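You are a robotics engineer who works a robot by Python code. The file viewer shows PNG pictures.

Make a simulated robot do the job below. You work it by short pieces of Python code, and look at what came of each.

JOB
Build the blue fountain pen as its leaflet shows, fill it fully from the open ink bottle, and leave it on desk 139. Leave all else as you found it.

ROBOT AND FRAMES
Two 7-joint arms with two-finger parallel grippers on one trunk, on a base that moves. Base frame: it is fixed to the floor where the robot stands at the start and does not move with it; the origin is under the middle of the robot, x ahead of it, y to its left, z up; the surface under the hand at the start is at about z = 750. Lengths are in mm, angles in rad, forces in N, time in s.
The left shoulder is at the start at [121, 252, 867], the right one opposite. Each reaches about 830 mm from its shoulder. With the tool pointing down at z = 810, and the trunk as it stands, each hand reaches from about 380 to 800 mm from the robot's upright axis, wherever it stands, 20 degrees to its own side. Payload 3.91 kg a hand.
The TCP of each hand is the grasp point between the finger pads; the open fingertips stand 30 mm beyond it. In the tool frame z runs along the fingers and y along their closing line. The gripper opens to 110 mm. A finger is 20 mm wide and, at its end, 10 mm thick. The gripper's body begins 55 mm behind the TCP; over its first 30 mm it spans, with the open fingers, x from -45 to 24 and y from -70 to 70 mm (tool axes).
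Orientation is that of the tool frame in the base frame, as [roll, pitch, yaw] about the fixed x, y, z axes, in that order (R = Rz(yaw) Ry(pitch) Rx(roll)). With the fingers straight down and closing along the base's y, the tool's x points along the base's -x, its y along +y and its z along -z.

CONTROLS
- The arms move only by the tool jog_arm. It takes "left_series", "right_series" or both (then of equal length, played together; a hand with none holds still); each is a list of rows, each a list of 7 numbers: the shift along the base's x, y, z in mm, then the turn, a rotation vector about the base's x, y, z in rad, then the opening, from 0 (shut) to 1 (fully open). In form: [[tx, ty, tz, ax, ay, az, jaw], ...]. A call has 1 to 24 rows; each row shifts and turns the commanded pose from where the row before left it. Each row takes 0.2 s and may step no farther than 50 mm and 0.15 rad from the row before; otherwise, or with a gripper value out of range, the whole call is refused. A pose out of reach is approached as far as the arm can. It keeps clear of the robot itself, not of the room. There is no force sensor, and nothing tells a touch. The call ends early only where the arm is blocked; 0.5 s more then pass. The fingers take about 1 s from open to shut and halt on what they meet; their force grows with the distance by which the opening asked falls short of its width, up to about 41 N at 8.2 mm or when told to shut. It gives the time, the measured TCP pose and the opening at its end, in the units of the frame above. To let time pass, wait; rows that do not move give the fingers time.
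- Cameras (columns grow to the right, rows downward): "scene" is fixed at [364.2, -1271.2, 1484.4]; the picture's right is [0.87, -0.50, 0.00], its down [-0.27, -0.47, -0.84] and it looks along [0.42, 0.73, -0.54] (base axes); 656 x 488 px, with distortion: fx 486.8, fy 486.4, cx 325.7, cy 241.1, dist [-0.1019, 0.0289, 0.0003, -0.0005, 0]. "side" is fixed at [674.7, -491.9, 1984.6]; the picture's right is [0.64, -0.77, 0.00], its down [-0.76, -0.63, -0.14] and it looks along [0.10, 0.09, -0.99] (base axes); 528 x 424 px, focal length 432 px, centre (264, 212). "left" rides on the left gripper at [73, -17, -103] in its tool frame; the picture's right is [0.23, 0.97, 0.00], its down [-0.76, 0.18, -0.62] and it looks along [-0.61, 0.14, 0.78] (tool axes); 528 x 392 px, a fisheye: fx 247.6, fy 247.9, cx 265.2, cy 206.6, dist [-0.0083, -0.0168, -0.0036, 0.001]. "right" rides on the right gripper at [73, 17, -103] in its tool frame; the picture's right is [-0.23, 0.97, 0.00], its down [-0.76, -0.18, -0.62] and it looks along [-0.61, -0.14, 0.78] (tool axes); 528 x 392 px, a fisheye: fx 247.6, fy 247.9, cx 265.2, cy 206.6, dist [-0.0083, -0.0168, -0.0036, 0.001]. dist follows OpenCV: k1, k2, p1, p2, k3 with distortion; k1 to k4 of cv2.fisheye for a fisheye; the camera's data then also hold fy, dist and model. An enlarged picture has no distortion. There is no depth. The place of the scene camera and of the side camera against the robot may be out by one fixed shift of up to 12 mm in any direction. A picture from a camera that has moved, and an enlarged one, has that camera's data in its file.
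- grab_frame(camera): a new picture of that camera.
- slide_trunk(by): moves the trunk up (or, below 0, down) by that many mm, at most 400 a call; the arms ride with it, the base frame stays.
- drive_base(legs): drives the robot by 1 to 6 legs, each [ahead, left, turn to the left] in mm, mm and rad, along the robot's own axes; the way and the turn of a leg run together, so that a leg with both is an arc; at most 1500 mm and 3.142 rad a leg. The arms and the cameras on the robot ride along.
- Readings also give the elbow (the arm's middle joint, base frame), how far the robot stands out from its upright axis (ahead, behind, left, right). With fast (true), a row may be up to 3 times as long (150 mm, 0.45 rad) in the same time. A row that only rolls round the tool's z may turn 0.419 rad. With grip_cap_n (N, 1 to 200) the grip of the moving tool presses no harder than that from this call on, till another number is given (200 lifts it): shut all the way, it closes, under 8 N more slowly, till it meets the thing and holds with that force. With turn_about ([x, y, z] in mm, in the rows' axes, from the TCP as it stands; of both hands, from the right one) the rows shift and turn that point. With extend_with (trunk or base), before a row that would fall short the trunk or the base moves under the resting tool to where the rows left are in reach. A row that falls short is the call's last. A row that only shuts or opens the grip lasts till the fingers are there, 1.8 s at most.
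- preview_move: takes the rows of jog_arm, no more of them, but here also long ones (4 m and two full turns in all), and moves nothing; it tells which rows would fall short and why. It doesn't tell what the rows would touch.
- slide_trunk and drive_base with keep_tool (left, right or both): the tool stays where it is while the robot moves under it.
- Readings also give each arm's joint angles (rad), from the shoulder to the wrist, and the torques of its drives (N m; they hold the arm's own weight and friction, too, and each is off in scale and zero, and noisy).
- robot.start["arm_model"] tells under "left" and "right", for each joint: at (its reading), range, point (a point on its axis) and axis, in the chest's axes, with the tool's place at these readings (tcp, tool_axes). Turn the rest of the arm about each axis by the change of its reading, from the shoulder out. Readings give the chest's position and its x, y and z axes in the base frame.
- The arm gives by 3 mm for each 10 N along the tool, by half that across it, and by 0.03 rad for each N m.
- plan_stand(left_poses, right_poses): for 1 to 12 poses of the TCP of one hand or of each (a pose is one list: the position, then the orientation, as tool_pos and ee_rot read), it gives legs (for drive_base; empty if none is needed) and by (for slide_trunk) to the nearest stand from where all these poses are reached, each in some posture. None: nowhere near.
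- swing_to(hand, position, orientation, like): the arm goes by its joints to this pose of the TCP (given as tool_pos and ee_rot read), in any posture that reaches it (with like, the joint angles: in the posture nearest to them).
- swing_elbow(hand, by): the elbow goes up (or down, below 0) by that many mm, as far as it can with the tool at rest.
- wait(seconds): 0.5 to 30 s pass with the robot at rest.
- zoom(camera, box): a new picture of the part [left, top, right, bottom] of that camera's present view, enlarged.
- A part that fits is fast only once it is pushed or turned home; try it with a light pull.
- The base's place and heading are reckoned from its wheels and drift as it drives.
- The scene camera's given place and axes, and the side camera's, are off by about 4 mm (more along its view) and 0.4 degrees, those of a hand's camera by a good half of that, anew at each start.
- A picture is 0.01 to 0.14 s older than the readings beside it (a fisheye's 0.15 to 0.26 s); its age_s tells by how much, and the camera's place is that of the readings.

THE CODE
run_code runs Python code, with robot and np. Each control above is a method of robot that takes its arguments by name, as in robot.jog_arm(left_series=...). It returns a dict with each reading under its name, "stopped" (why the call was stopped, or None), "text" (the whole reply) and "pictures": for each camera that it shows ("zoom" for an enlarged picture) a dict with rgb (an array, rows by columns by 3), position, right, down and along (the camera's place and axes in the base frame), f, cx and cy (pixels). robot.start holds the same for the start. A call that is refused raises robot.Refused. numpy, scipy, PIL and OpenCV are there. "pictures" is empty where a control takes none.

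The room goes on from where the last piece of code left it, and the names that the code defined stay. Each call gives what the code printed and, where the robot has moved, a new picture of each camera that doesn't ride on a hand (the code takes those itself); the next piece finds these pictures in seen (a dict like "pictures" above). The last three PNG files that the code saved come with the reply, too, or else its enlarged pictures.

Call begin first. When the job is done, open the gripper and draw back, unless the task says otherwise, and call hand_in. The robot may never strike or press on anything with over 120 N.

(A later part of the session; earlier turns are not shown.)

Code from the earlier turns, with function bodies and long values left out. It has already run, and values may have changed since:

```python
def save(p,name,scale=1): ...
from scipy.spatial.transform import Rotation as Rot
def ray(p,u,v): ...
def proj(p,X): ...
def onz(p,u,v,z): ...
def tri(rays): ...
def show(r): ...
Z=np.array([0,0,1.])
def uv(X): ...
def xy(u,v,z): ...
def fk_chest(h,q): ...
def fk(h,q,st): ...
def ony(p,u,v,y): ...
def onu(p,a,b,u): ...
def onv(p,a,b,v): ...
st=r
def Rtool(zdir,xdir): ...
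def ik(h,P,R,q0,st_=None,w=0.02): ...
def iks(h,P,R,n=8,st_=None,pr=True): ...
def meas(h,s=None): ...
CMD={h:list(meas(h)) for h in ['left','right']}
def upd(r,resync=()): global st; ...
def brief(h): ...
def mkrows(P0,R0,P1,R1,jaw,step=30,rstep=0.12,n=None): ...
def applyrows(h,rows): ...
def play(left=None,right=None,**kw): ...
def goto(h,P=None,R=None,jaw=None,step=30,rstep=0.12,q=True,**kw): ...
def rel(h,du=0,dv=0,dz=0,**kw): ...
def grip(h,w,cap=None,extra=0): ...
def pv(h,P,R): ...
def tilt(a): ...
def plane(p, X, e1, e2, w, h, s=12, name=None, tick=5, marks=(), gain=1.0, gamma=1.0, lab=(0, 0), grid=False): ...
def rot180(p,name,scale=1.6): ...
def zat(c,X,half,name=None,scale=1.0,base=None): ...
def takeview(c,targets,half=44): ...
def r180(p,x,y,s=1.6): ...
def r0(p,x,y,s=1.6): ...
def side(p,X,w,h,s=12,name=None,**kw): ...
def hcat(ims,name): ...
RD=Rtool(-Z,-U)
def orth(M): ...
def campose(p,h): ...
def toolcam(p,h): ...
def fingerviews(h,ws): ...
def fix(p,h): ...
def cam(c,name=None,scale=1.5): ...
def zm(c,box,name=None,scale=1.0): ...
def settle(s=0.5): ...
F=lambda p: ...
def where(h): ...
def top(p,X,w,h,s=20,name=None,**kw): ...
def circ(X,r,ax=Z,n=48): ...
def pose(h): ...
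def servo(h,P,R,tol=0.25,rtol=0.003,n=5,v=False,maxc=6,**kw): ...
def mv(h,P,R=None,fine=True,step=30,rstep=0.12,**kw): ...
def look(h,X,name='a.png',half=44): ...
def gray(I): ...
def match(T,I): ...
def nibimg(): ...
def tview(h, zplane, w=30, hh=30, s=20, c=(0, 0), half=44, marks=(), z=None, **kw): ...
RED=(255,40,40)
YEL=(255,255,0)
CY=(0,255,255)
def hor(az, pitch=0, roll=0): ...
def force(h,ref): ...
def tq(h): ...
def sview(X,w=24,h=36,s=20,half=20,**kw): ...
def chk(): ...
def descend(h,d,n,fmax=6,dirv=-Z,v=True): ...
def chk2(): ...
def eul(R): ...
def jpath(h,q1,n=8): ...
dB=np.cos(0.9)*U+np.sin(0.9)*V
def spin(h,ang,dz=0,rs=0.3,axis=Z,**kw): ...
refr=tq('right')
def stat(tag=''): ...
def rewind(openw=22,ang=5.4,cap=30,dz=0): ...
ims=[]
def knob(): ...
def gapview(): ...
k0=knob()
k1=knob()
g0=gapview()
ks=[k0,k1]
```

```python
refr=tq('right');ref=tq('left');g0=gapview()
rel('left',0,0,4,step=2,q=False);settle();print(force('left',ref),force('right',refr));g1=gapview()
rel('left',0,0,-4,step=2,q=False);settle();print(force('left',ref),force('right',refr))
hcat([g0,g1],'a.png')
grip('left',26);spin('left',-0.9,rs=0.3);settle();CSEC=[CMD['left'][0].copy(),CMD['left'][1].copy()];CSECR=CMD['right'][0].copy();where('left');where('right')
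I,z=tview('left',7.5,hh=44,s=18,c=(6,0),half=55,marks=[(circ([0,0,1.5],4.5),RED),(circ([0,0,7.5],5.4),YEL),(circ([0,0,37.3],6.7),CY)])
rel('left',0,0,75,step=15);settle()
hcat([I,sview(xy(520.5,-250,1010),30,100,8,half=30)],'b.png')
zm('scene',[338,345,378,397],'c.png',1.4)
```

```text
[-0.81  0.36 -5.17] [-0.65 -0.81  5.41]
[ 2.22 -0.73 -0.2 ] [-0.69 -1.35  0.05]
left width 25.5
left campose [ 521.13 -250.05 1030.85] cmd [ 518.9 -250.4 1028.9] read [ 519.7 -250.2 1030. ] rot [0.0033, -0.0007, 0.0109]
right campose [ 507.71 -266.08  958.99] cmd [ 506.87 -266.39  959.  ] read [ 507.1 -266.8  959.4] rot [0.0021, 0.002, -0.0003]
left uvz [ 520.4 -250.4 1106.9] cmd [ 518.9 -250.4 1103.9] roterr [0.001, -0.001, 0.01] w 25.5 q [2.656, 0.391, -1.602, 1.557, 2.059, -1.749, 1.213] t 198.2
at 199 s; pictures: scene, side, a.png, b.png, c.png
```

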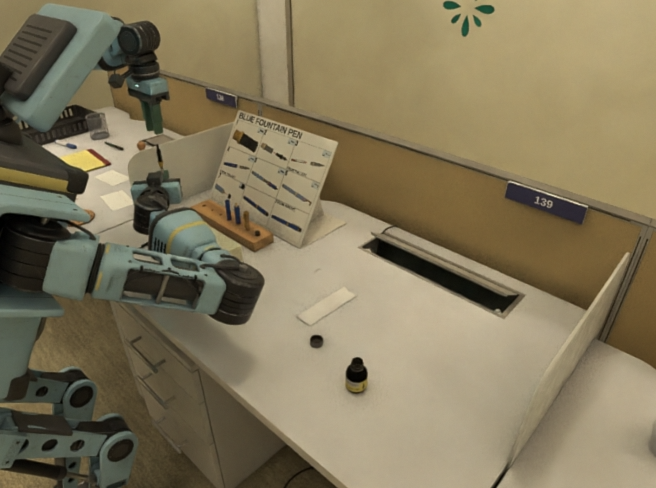

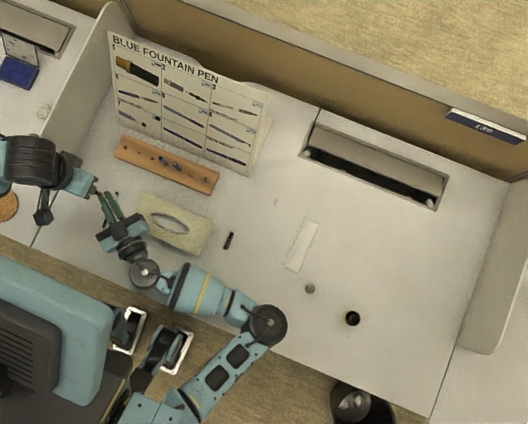

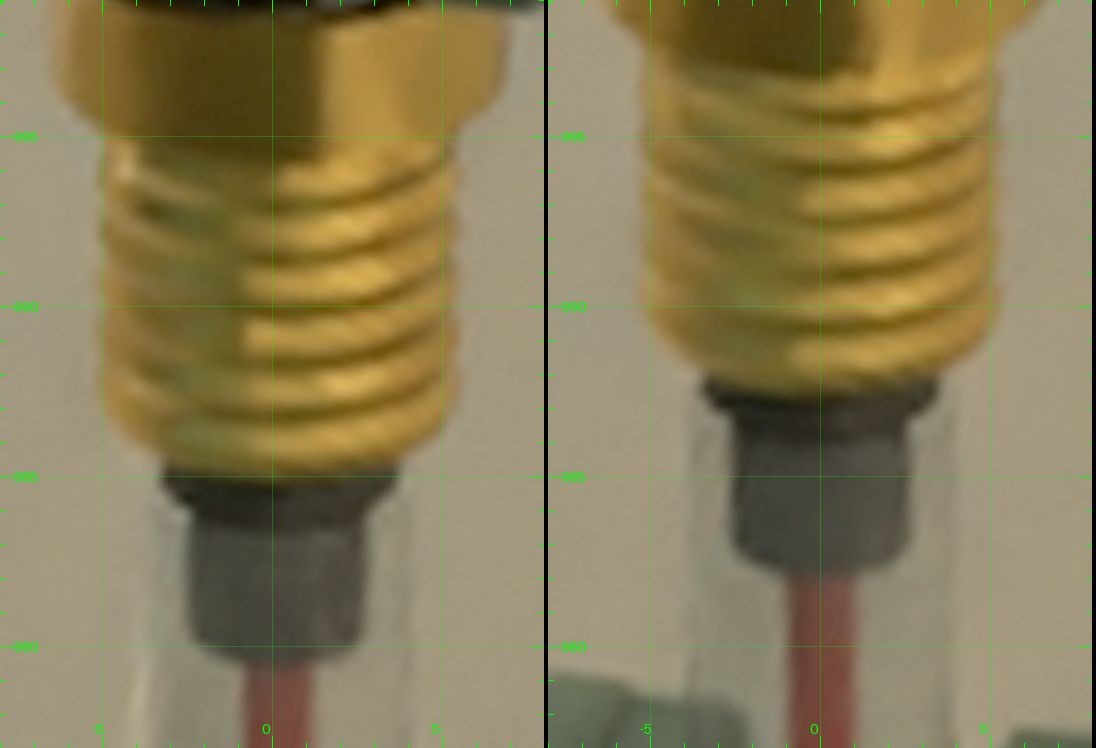

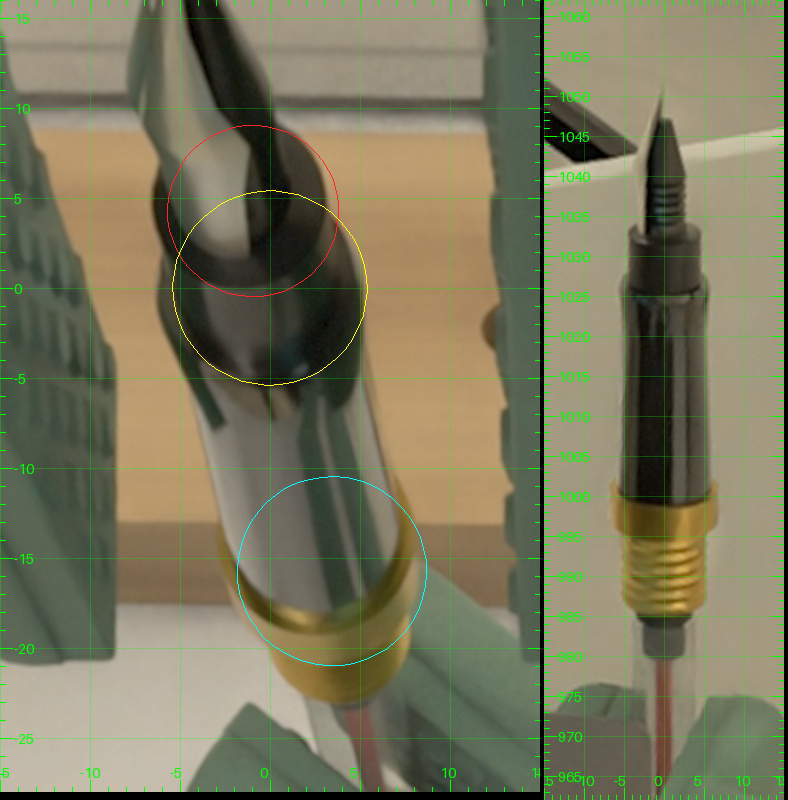

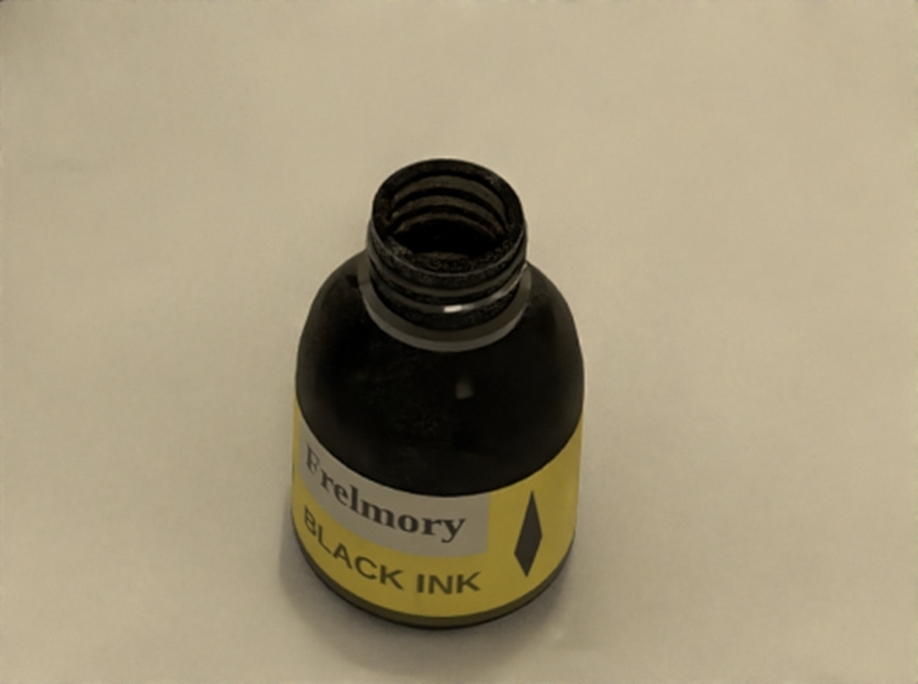

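```python
zsb=zm('scene',[338,345,378,397]);zdb=zm('side',[325,295,385,345]);save(zdb,'a.png',1.4)
zbin=zm('side',[315,360,415,424]);save(zbin,'b.png',1.4)
def shifted(s,du,dv,dz=0):
    q=dict(s);q['chest position']=(np.array(s['chest position'])+xy(du,dv,dz)).tolist();return q
v_now=uv([*st['robot x, y, heading'][:2],0]);print(v_now)
for vb in (-700,-750,-800):
    s2=shifted(st,0,vb-v_now[1])
    q,e,a,pts=ik('left',xy(478,-930,890),RD,np.array([2.2,0.2,-1.7,1.4,1.7,-1.5,1]),s2);print(vb,'A',q,round(e,1),uv(pts[3]).round())
    for az in (0.6,0.9,1.2,1.57):
        q,e,a,pts=ik('right',xy(478,-930,835)-20*hor(az)[:,2],hor(az),np.array([1.8,0.6,-1.7,2,-0.3,-0.8,-1.8]),s2);print('    B',az,q,round(e,1),uv(pts[3]).round(),uv(pts[5]).round())
```

```text
[  37.91 -334.68    0.  ]
-700 A [ 2.16 -0.4  -1.57  1.05  1.6  -1.51  1.45] 13.5 [ 407. -603. 1078.]
    B 0.6 [ 0.71  1.36 -0.99  2.3  -1.49 -0.58 -0.75] 0.0 [  145. -1271.   978.] [  305. -1049.   835.]
    B 0.9 [ 1.2   1.42 -1.42  2.14 -2.19 -0.54  0.03] 0.0 [  166. -1275.  1007.] [  347. -1095.   835.]
    B 1.2 [ 0.61  1.24 -0.58  1.95 -0.12  0.69 -2.08] 0.0 [  147. -1260.   946.] [  402. -1126.   835.]
    B 1.57 [ 1.01  1.13 -0.85  1.68 -0.31  1.14 -1.88] 0.0 [  203. -1242.   933.] [  478. -1140.   835.]
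-750 A [ 2.19 -0.31 -1.6   1.17  1.64 -1.55  1.47] 0.0 [ 419. -627. 1086.]
    B 0.6 [ 0.92  1.23 -1.21  2.34 -1.26 -0.63 -1.06] 0.0 [  172. -1305.   944.] [  305. -1049.   835.]
    B 0.9 [ 1.15  1.31 -1.36  2.2  -1.96 -0.44 -0.26] 0.0 [  184. -1314.   977.] [  347. -1094.   835.]
    B 1.2 [ 0.63  1.11 -0.56  2.02 -0.34  0.56 -1.91] 0.0 [  151. -1291.   908.] [  402. -1126.   835.]
    B 1.57 [ 0.99  1.05 -0.82  1.76 -0.41  1.02 -1.8 ] 0.0 [  211. -1277.   909.] [  478. -1140.   835.]
-800 A [ 2.21 -0.15 -1.62  1.39  1.66 -1.52  1.53] 0.0 [ 436. -624. 1092.]
    B 0.6 [ 1.02  1.08 -1.32  2.35 -1.08 -0.7  -1.31] 0.0 [  202. -1330.   908.] [  305. -1049.   835.]
    B 0.9 [ 0.96  1.15 -1.13  2.24 -1.66 -0.29 -0.64] 0.0 [  189. -1343.   926.] [  347. -1094.   835.]
    B 1.2 [ 0.58  0.88 -0.45  2.07 -0.84  0.54 -1.51] 0.0 [  146. -1299.   847.] [  402. -1126.   835.]
    B 1.57 [ 1.05  0.97 -0.89  1.81 -0.47  0.89 -1.75] 0.0 [  229. -1312.   895.] [  478. -1140.   835.]
at 199 s; pictures: a.png, b.png
```

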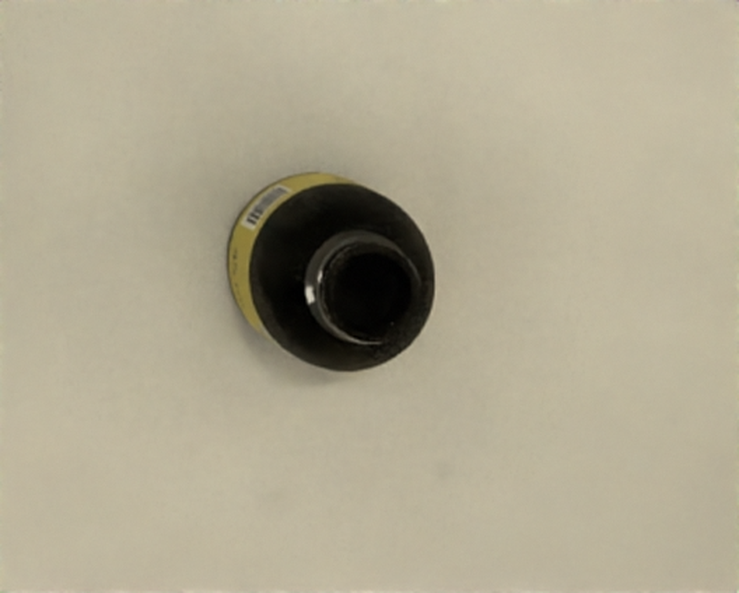

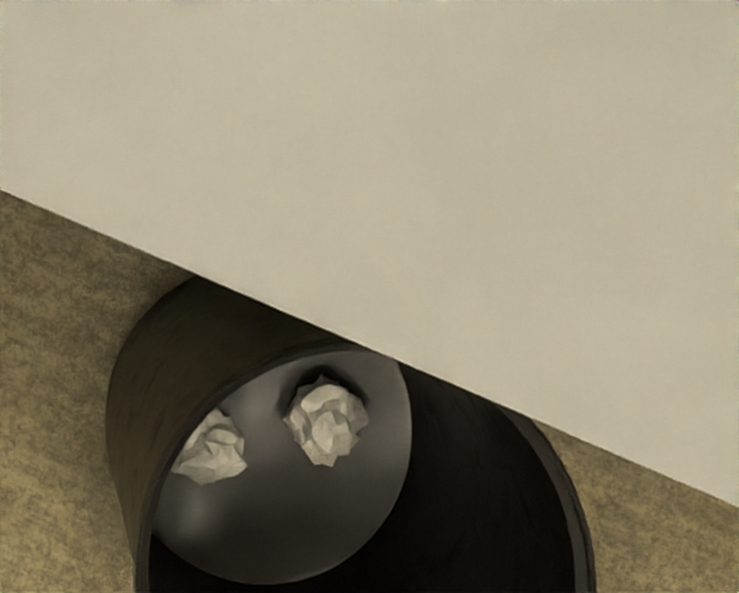

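```python
bb=onz(zbin,260/1.4,430/1.4,0);print('bin',uv(bb),np.linalg.norm(onz(zbin,106/1.4,430/1.4,0)-bb),uv(onz(zbin,365/1.4,570/1.4,300)),np.linalg.norm(onz(zbin,135/1.4,570/1.4,300)-onz(zbin,365/1.4,570/1.4,300)))
X,e=tri([ray(zsb,447/1.4,213/1.4),ray(zdb,371/1.4,292/1.4)]);print('mouth',uv(X),e)
rel('left',0,60,30,step=25)
rel('right',0,0,30,step=15,q=False)
spin('right',-np.pi,rs=0.2,axis=dB);settle();brief('right')
cam('right','a.png')
```

```text
bin [  119.56 -1232.85     0.  ] 91.09136917226752 [  134.91 -1219.7    300.  ] 114.8335242330574
mouth [ 473.35 -936.78  820.72] [1.74, 1.74]
left uvz [ 519.1 -190.1 1134.5] cmd [ 518.9 -190.4 1133.9] roterr [0.002, 0.001, 0.009] w 25.5 q [2.707, 0.525, -1.593, 1.574, 2.08, -1.833, 1.122] t 199.9
right uvz [ 506.4 -266.3  988.8] cmd [ 506.9 -266.4  989. ] roterr [-0.002, 0.002, 0.002] w 6.6 q [2.524, 0.291, -2.241, 2.239, -0.442, -1.072, -0.801] t 204.9
at 205 s; pictures: scene, side, a.png
```

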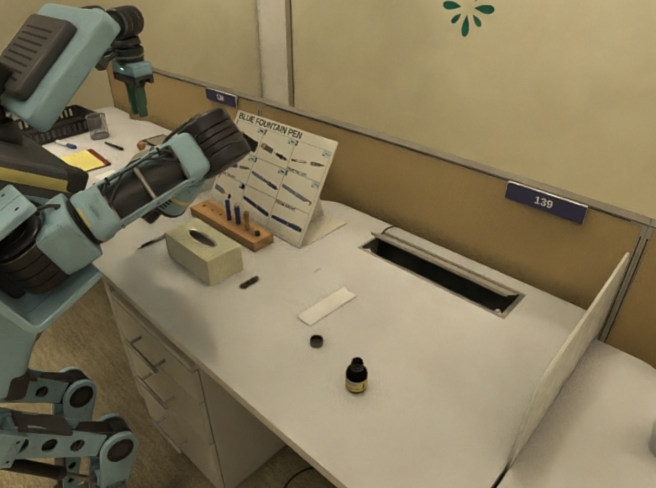

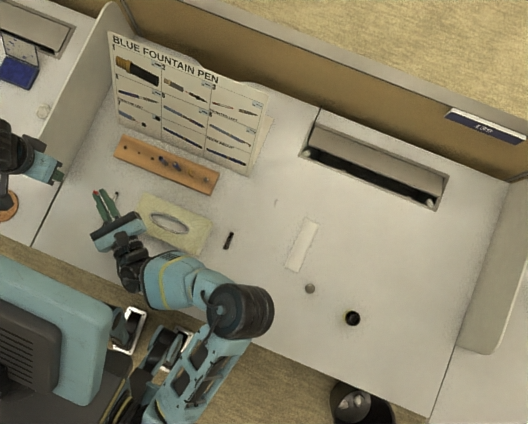

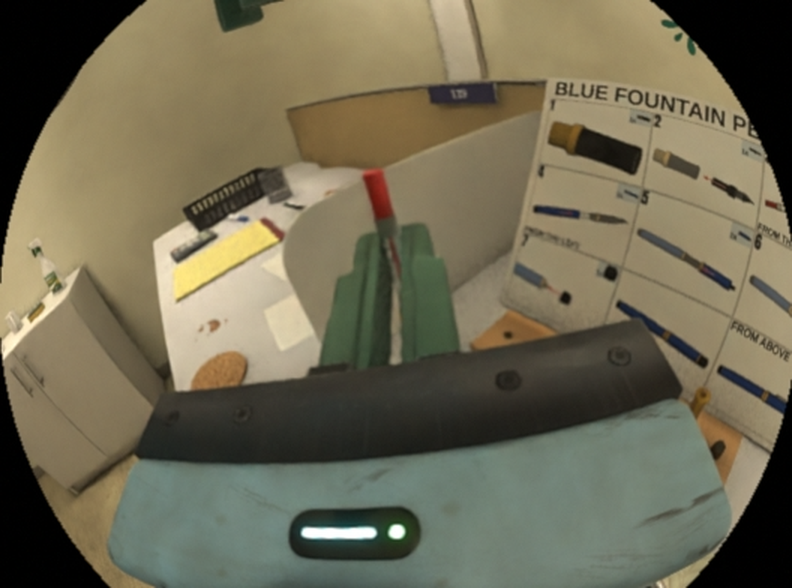

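```python
def drive(legs):
    c0=np.array(st['robot x, y, heading']);m0={h:meas(h) for h in CMD}
    r=robot.drive_base(legs=legs);upd(r);settle()
    c1=np.array(st['robot x, y, heading']);Rz=Rot.from_rotvec([0,0,c1[2]-c0[2]]).as_matrix()
    for h in CMD:
        CMD[h]=[Rz@(CMD[h][0]-[c0[0],c0[1],0])+[c1[0],c1[1],0],Rz@CMD[h][1]]
        if r['stopped']: CMD[h]=list(meas(h))
        brief(h)
    print('base',uv([c1[0],c1[1],0]),c1[2],st['chest position'])
drive([[-10,-60,0],[0,-370,0]])
```

```text
left uvz [ 510.1 -620.9 1136. ] cmd [ 509.2 -617.5 1133.9] roterr [0.004, 0.001, 0.005] w 25.5 q [2.709, 0.524, -1.6, 1.576, 2.082, -1.827, 1.122] t 209.9
right uvz [ 498.2 -696.4  988.9] cmd [ 497.5 -693.6  989. ] roterr [0.001, -0.001, -0.003] w 6.6 q [2.522, 0.29, -2.241, 2.238, -0.449, -1.075, -0.801] t 209.9
base [  28.83 -763.73    0.  ] 0.305 [306.3, -704.6, 1078.9]
at 210 s; pictures: scene, side
```

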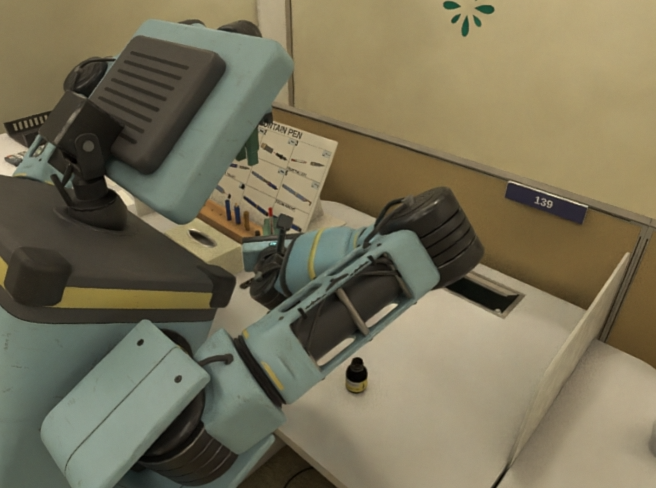

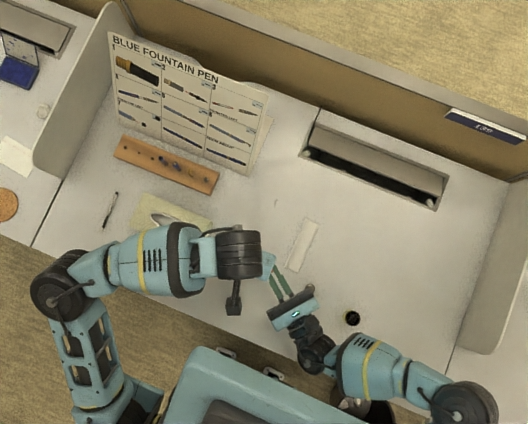

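```python
for h in CMD: CMD[h][0]=0.5*(meas(h)[0]+pose(h)[0]);CMD[h][1]=orth(meas(h)[1]+pose(h)[1])
RBu=hor(0.6);dB2=RBu[:,2]
BOT=xy(476,-935,818)
Pt=BOT-20*dB2+xy(0,0,150)
pv('right',Pt,RBu)
goto('right',Pt,RBu,step=20,rstep=0.05);print(uv(st['right_elbow']))
for az in (-0.6,-0.9,-1.2):
    R=hor(az,0,np.pi);P=BOT-120*R[:,2]+Z*70
    q,e,a,pts=ik('left',P,R,np.array([2.2,0.4,-1.7,1.8,1,-0.8,1.5]));print(az,q,round(e,1),uv(pts[3]).round(),uv(pts[5]).round())
```

```text
right hand would fall short: row 2 (row 2: joint 4 at its end (1 is at the shoulder); short by 115.0 mm and 0.14 rad; the last pose is in reach with the trunk moved by 50.0 mm; with extend_with the robot looks for a place from which the rows are in reach)
right uvz [ 477.9 -830.6  977.3] cmd [ 459.5 -946.3  968. ] roterr [0.003, -0.002, 0.138] w 6.6 q [2.316, 0.829, -2.175, 2.51, -0.562, -1.012, -1.124] t 211.9
[  347.73 -1243.82  1099.  ]
-0.6 [ 1.04  0.2  -1.5   2.26 -0.82 -1.2   1.08] 0.0 [ 258. -475.  775.] [ 220. -760.  888.]
-0.9 [ 1.19  0.46 -1.43  2.32 -0.55 -0.8   1.15] 0.0 [ 290. -391.  820.] [ 283. -692.  888.]
-1.2 [ 1.19  0.58 -1.21  2.2   0.14 -0.29  0.65] 0.0 [ 284. -352.  838.] [ 364. -646.  888.]
at 212 s; pictures: scene, side
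```

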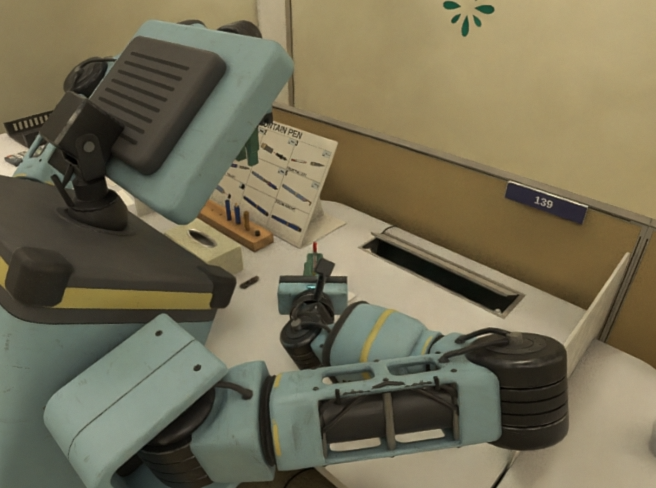

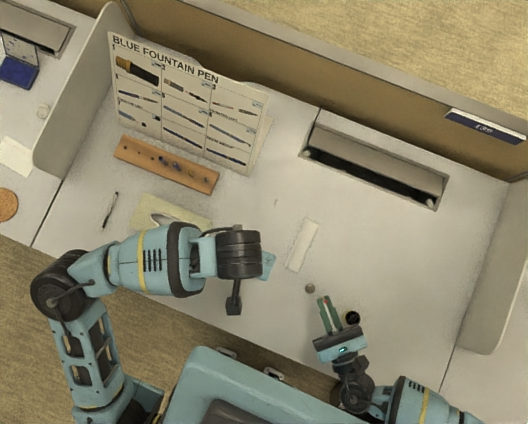

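```python
print(st['text'][-500:]); print([k for k in st.keys()])
def play(left=None,right=None,**kw):
    n=len(left or right)
    for i in range(0,n,24):
        a={}
        if left: a['left_series']=left[i:i+24]
        if right: a['right_series']=right[i:i+24]
        r=robot.jog_arm(**a,**kw);upd(r)
        if left: applyrows('left',left[i:i+24])
        if right: applyrows('right',right[i:i+24])
        short='short' in r['text']
        if short: print('SHORT:',[l for l in r['text'].split('\n') if 'short' in l])
        if r['stopped'] or short:
            for h,x in (('left',left),('right',right)):
                if x: CMD[h]=list(meas(h))
            return False
    return True
CMD['right']=[0.5*(meas('right')[0]+pose('right')[0]),orth(meas('right')[1]+pose('right')[1])]
RBu=hor(0.95);dB2=RBu[:,2]
pv('right',xy(500,-860,960),RBu)
pv('right',BOT-20*dB2+xy(0,0,120),RBu)
```

```text
97.6, -1086.9, 1099.0]
right hand out of reach, approached as far as the arm can: row 8 (row 8: joint 4 at its end (1 is at the shoulder); short by 19.0 mm and 0.017 rad)
right joints allow a turn about the tool's z of: [6.283, -2.094]
trunk travel left (down, up): [-332.0, 182.0]
robot x, y, heading: [251.9, -721.6, 0.305]
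stands out: [534.0, 310.0, 460.0, 557.0]
chest position: [306.8, -705.3, 1079.3]
chest axes: [[0.8112, 0.2504, -0.5285], [-0.2951, 0.9555, -0.0002], [0.5049, 0.1562, 0.8489]]
['stopped', 'text', 'time', 'left_tool_pos', 'left_ee_rot', 'left_width', 'left_joint angles', 'left_joint torques', 'left_elbow', 'right_tool_pos', 'right_ee_rot', 'right_width', 'right_joint angles', 'right_joint torques', 'right_elbow', 'right hand out of reach, approached as far as the arm can', "right joints allow a turn about the tool's z of", 'trunk travel left (down, up)', 'robot x, y, heading', 'stands out', 'chest position', 'chest axes', 'pictures']
every row is in reach
every row is in reach
at 212 s; pictures: scene, side
```

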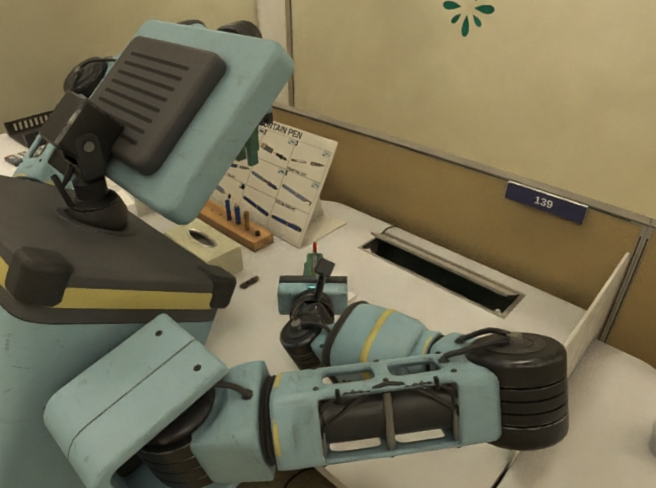

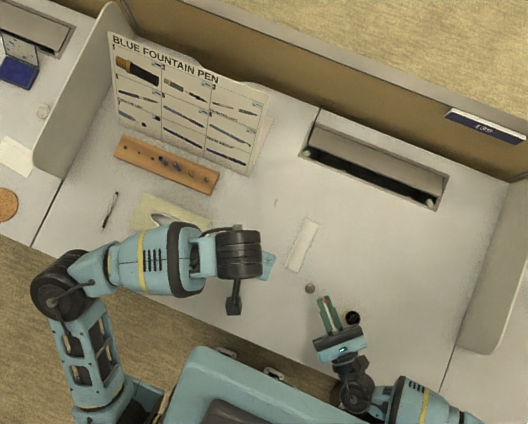

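```python
def resync(h):
    settle();p,r_=pose(h);CMD[h]=[0.5*(meas(h)[0]+p),orth(meas(h)[1]+r_)]
goto('right',xy(500,-860,965),RBu,step=20,rstep=0.06);resync('right')
goto('right',BOT-20*dB2+xy(0,0,130),RBu,step=20);print(uv(st['right_elbow']))
RO=hor(-1.05,0,np.pi);PO=BOT-130*RO[:,2]+Z*72
Rm=hor(-1.05,0.8,np.pi);Pm=xy(430,-740,1030)
pv('left',Pm,Rm);goto('left',Pm,Rm,step=25,rstep=0.1);print(uv(st['left_elbow']))
pv('left',PO+60*Z,RO);goto('left',PO+60*Z,RO,step=20,rstep=0.08);print(uv(st['left_elbow']))
settle();rot180(cam('left'),'a.png')
```

```text
right uvz [ 499.  -862.1  965.9] cmd [ 500. -860.  965.] roterr [-0.003, 0.002, -0.004] w 6.6 q [2.269, 1.035, -2.124, 2.353, -0.941, -0.525, -0.817] t 213.1
right uvz [ 463.8 -952.2  947.5] cmd [ 464.4 -951.3  948. ] roterr [-0.004, 0.003, 0.004] w 6.6 q [2.128, 1.417, -2.049, 2.389, -1.679, -0.325, -0.239] t 215.1
[  180.82 -1338.69  1056.1 ]
every row is in reach
left uvz [ 430.  -739.  1029.9] cmd [ 430. -740. 1030.] roterr [-0.006, 0.0, 0.003] w 25.5 q [2.409, 0.714, -1.492, 2.36, 1.408, -0.986, 0.757] t 218.1
[ 363.44 -315.31 1147.6 ]
every row is in reach
left uvz [ 410.2 -821.5  951.8] cmd [ 411.3 -822.2  950. ] roterr [-0.006, 0.0, 0.001] w 25.5 q [1.504, 0.579, -1.454, 2.416, -0.276, -0.721, 1.243] t 220.6
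[ 343.72 -356.01  895.4 ]
at 221 s; pictures: scene, side, a.png
```

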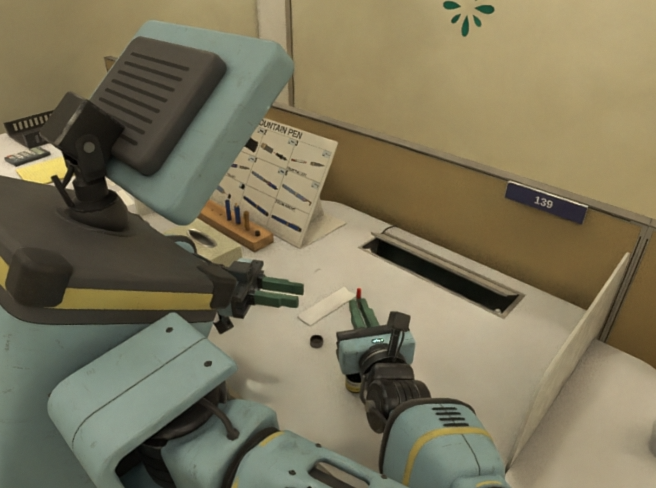

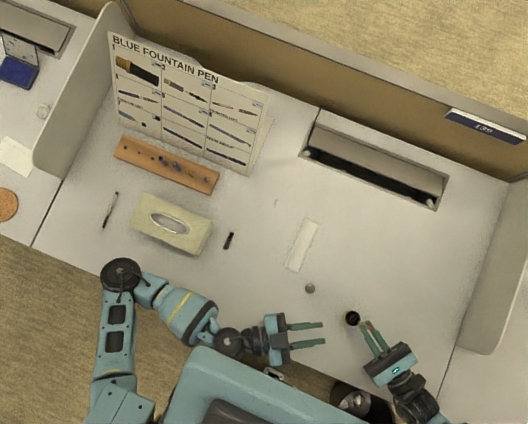

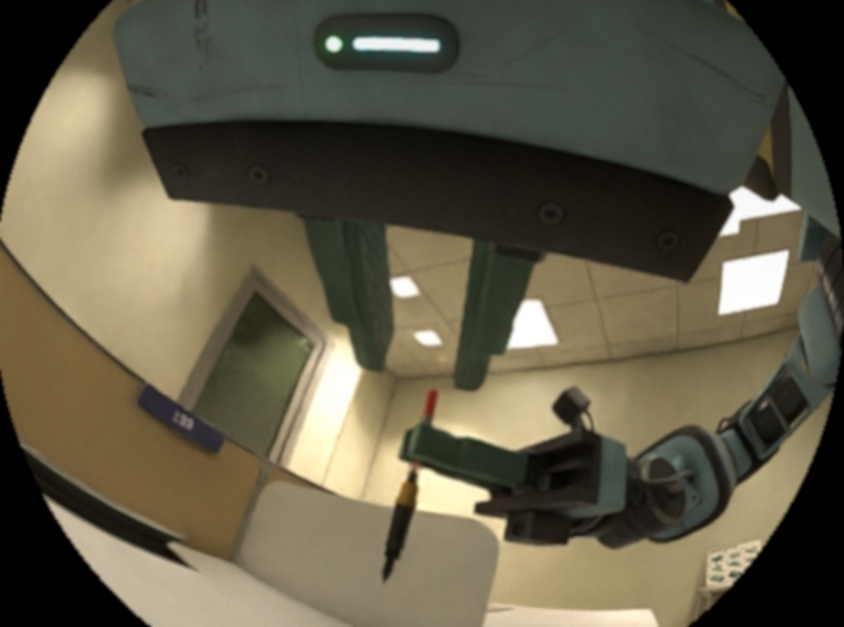

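```python
upd(robot.swing_elbow(hand='left',by=90));print(uv(st['left_elbow']))
goto('left',PO+25*Z,RO,step=15);print(uv(st['left_elbow']))
goto('left',PO,RO,step=15);print(uv(st['left_elbow']));settle()
b=where('left');rot180(b,'a.png')
zb=zat('left',BOT+Z*5,60,base=b);side(zb,BOT+12*Z,70,110,8,name='b.png',grid=False,gamma=.6)
```

```text
[ 386.54 -359.64  985.9 ]
left uvz [ 411.5 -822.7  915.2] cmd [ 411.3 -822.2  915. ] roterr [-0.003, -0.001, -0.003] w 25.5 q [1.758, 0.567, -1.826, 2.353, -0.627, -0.801, 1.693] t 223.4
[ 378.93 -354.79  957.1 ]
left uvz [ 411.5 -822.5  890.4] cmd [ 411.3 -822.2  890. ] roterr [-0.001, -0.0, -0.002] w 25.5 q [1.702, 0.565, -1.847, 2.306, -0.719, -0.78, 1.728] t 224.3
[ 367.94 -356.86  941.2 ]
left campose [ 411.85 -822.02  889.81] cmd [ 411.32 -822.23  890.  ] read [ 411.5 -822.3  890.4] rot [-0.0011, 0.0012, 0.0009]
at 225 s; pictures: scene, side, a.png, b.png
```

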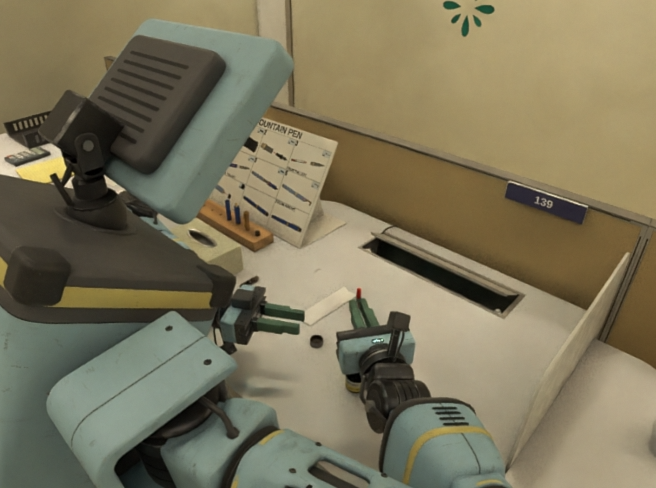

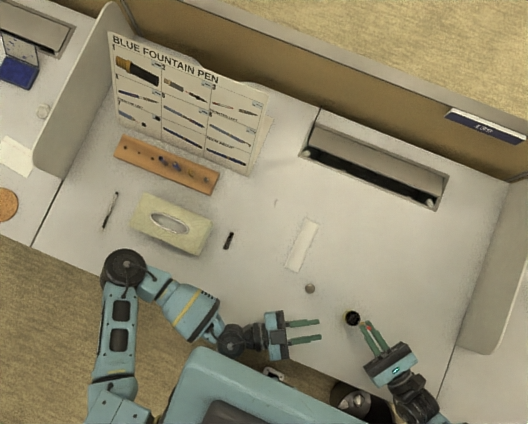

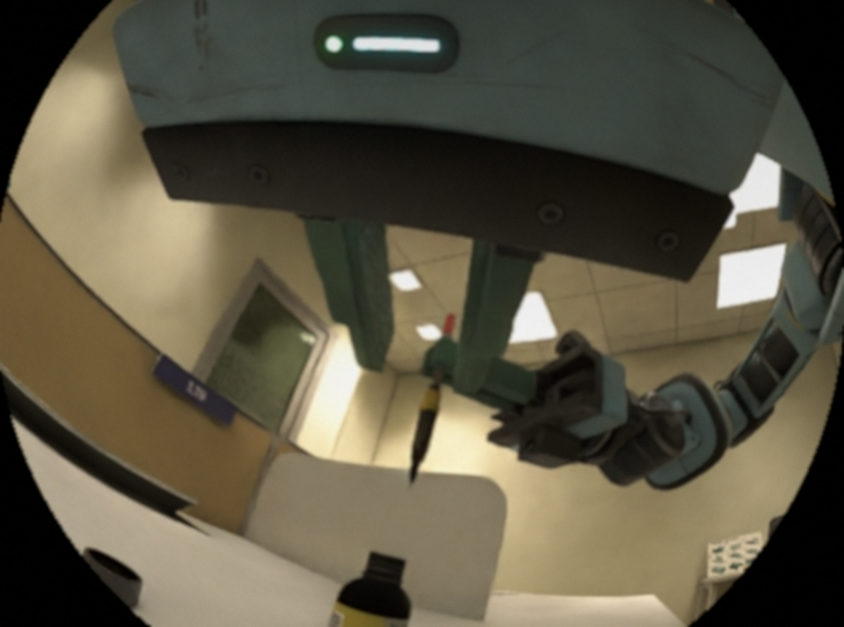

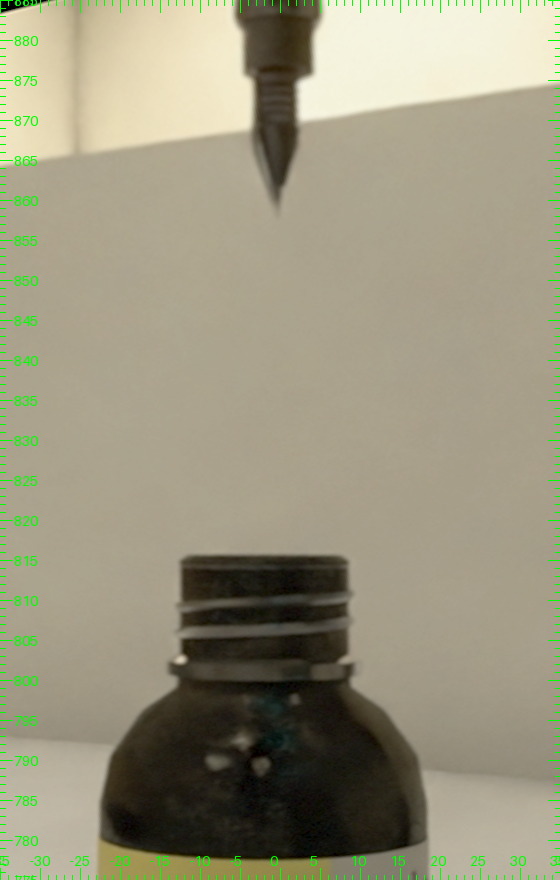

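```python
def avgz(c,X,half,n=6):
    b=cam(c);zs_=[zat(c,X,half,base=b) for i in range(n)];z=dict(zs_[0]);z['rgb']=np.mean([q['rgb'].astype(np.float32) for q in zs_],0).astype(np.float32);return z
za=avgz('left',BOT-Z*15,44,8)
i1=side(za,BOT-20*Z,56,50,14,gamma=.6,gain=2.6)
i1.save('a.png')
zs=zat('scene',BOT-Z*20,22,'b.png',1.3)
zd=zat('side',BOT+Z*20,30,'c.png',1.6)
```

```text
code13:10: RuntimeWarning: invalid value encountered in power
  im=(np.clip(gain*(im/255.)**gamma,0,1)*255).astype(np.uint8)
code13:10: RuntimeWarning: invalid value encountered in cast
  im=(np.clip(gain*(im/255.)**gamma,0,1)*255).astype(np.uint8)
at 225 s; pictures: a.png, b.png, c.png
```

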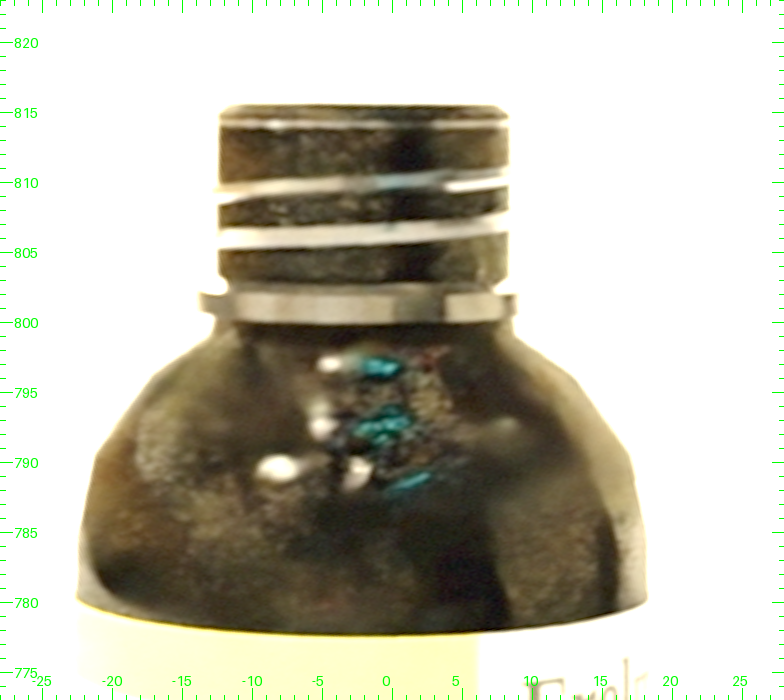

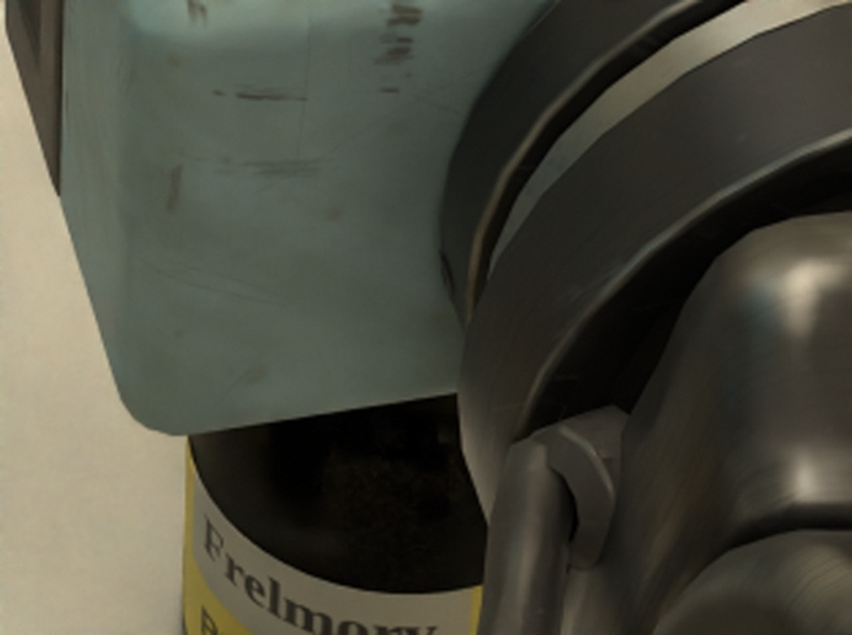

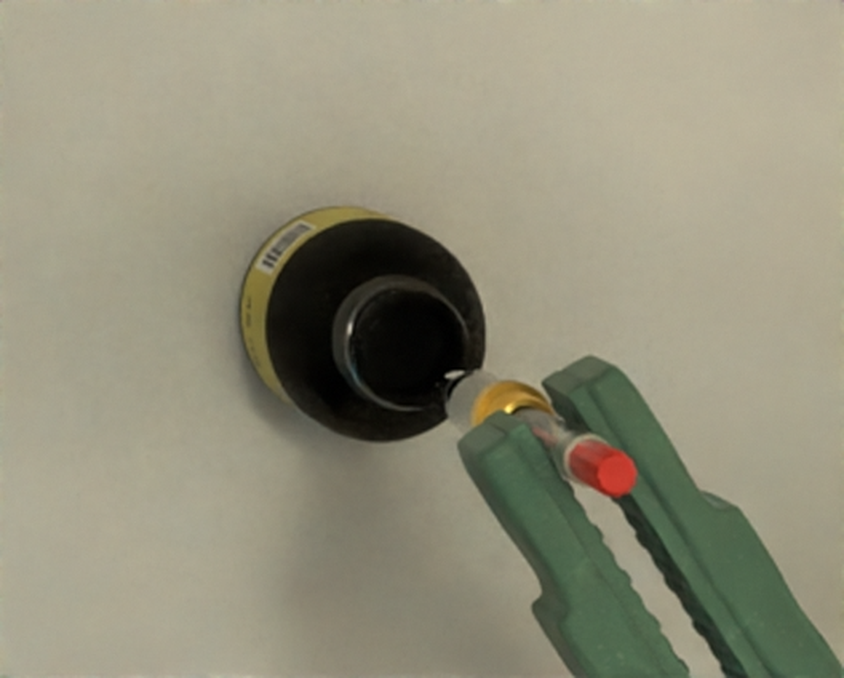

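```python
zB=pose('right')[0][2];print(zB)
m=onz(zd,411/1.6-.5,350/1.6-.5,815.7+5);k=onz(zd,618/1.6-.5,473/1.6-.5,zB+38+5)
print('mouth',uv(m),'knob top',uv(k))
for zz,rad in ((815.7,10.4),(801.5,11.7)): pass
def topv(z,X,w=44,s=18,marks=(),**kw): return top(z,X,w,w,s,grid=True,marks=marks,**kw)
za=avgz('side',BOT+Z*10,24,4);za['rgb']=za['rgb'].clip(0,255).astype(np.uint8)
kk=np.array([k[0],k[1],0])
mk=[(circ(m,10.4),RED),(circ(m,8.2),RED),(circ(m-14.2*Z,11.7),YEL),(circ(kk+Z*(zB-62.5+5),5.5),CY),(circ(kk+Z*(zB-37+5),6.7),CY)]
topv(za,m,w=56,s=15,marks=mk,gamma=.5).save('a.png')
```

```text
947.5986577340976
mouth [ 474.32 -938.17  820.7 ] knob top [ 472.83 -935.98  990.6 ]
at 225 s; pictures: a.png
```

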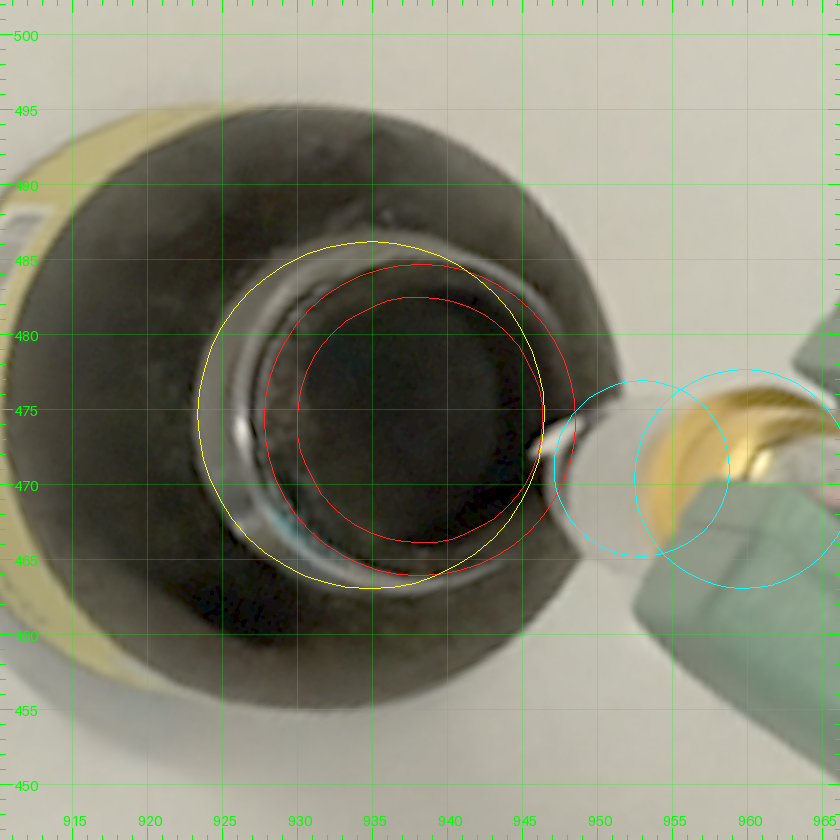

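```python
rel('right',2.6,-1.3,0,q=False);rel('right',0,0,-58,step=10);settle();where('right');print(uv(st['right_elbow']))
def botviews():
    zB=pose('right')[0][2]
    zb=zat('left',BOT+Z*12,50);i1=side(zb,BOT+12*Z,40,70,12,grid=True,gamma=.6)
    za=avgz('side',BOT+Z*10,24,3);za['rgb']=za['rgb'].clip(0,255).astype(np.uint8)
    mm=m+xy(0.3,0,0);kk=np.array([mm[0],mm[1],0])
    mk=[(circ(mm,8.2),RED),(circ(kk+Z*(zB-37+5),6.7),CY),(circ(kk+Z*(zB+38+5),3.5),YEL)]
    return [i1,topv(za,mm+xy(0,-12,0),w=56,s=15,marks=mk,gamma=.6)]
hcat(botviews(),'a.png')
```

```text
right uvz [ 466.4 -953.4  890.1] cmd [ 467.  -952.6  890. ] roterr [-0.003, 0.002, 0.003] w 6.6 q [2.046, 1.319, -2.166, 2.276, -1.777, -0.494, -0.253] t 226.8
right campose [ 467.5  -952.24  888.88] cmd [ 466.97 -952.57  890.  ] read [ 466.3 -953.2  890.3] rot [-0.0006, 0.0035, 0.0023]
[  208.45 -1332.85  1043.5 ]
at 227 s; pictures: scene, side, a.png
```

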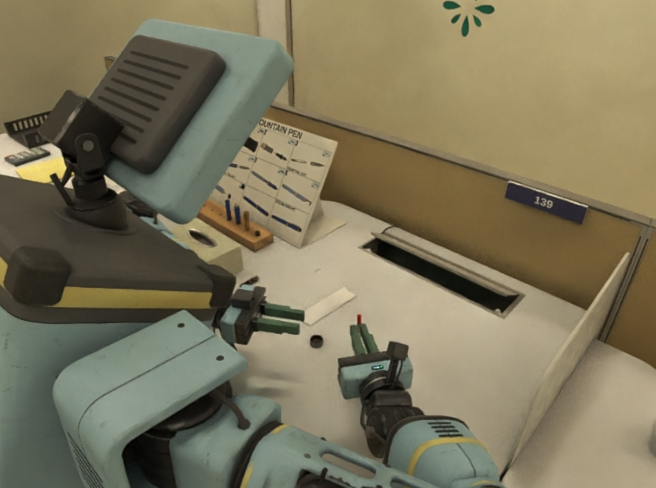

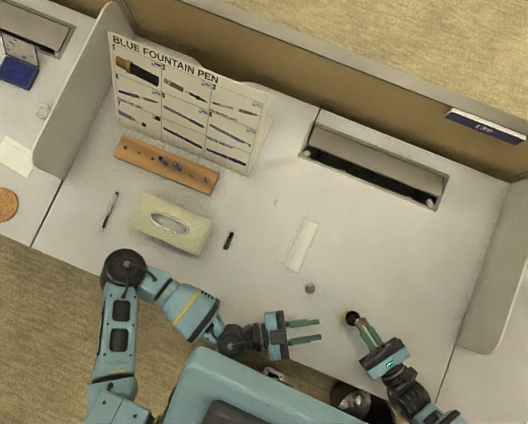

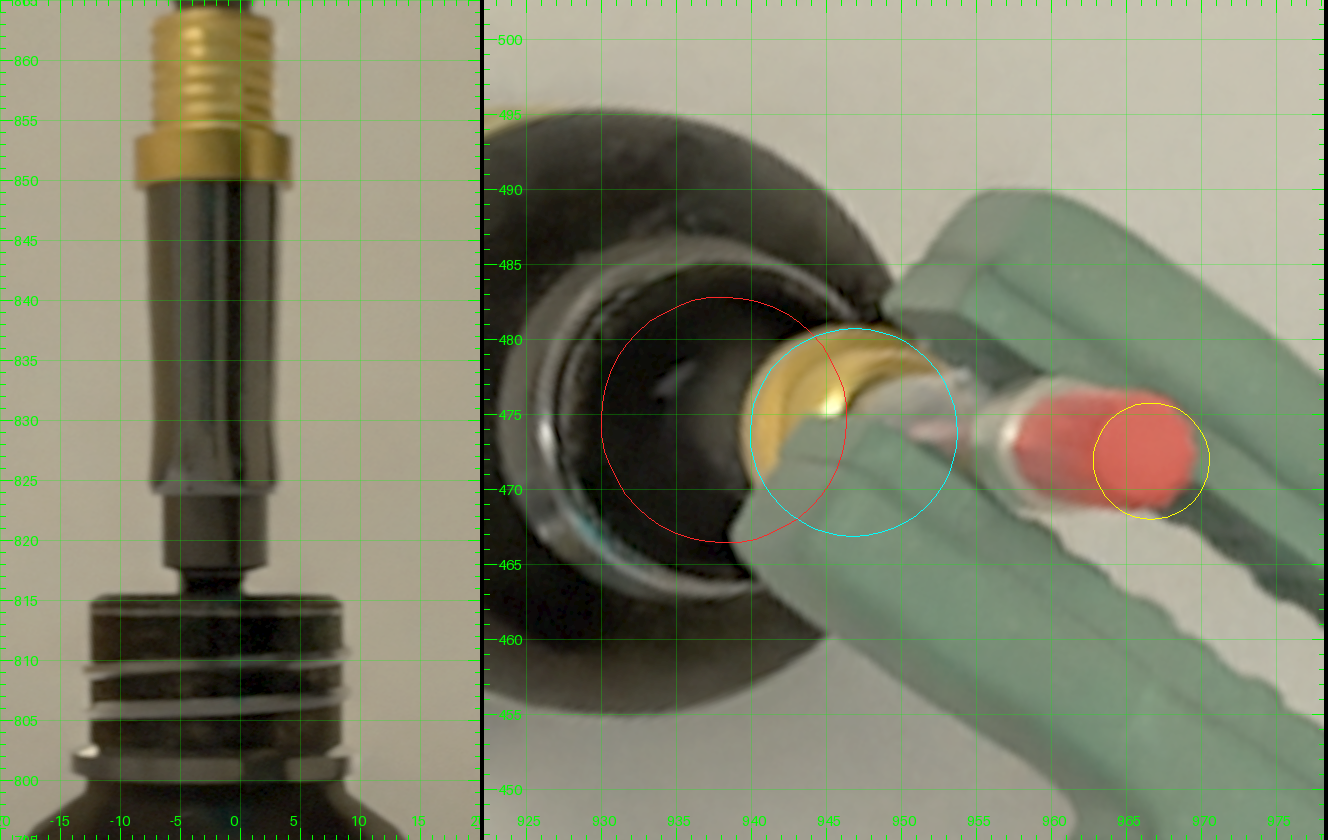

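```python
rel('right',0,-0.5,-20,step=6,q=False);settle();refr=tq('right');a=botviews()
rel('right',0,0,-10,step=4,q=False);settle();print(force('right',refr))
rel('right',0,0,-8,step=3,q=False);settle();print(force('right',refr));where('right');brief('right');print(uv(st['right_elbow']))
hcat([a[0]]+botviews(),'a.png')
zb=zat('left',BOT+Z*40,44);side(zb,BOT+40*Z,40,80,11,name='b.png',grid=True,gamma=.6)
```

```text
[-0.6  -1.38  0.72]
[ 0.74  0.38 -0.05]
right campose [ 468.08 -952.98  851.16] cmd [ 466.97 -953.07  852.  ] read [ 466.3 -954.1  850.7] rot [-0.0025, 0.0043, 0.0035]
right uvz [ 466.3 -954.1  850.7] cmd [ 467.  -953.1  852. ] roterr [-0.004, 0.002, 0.006] w 6.6 q [1.951, 1.265, -2.162, 2.204, -1.817, -0.571, -0.264] t 231.8
[  221.63 -1325.7   1023.5 ]
at 232 s; pictures: scene, side, a.png, b.png
```

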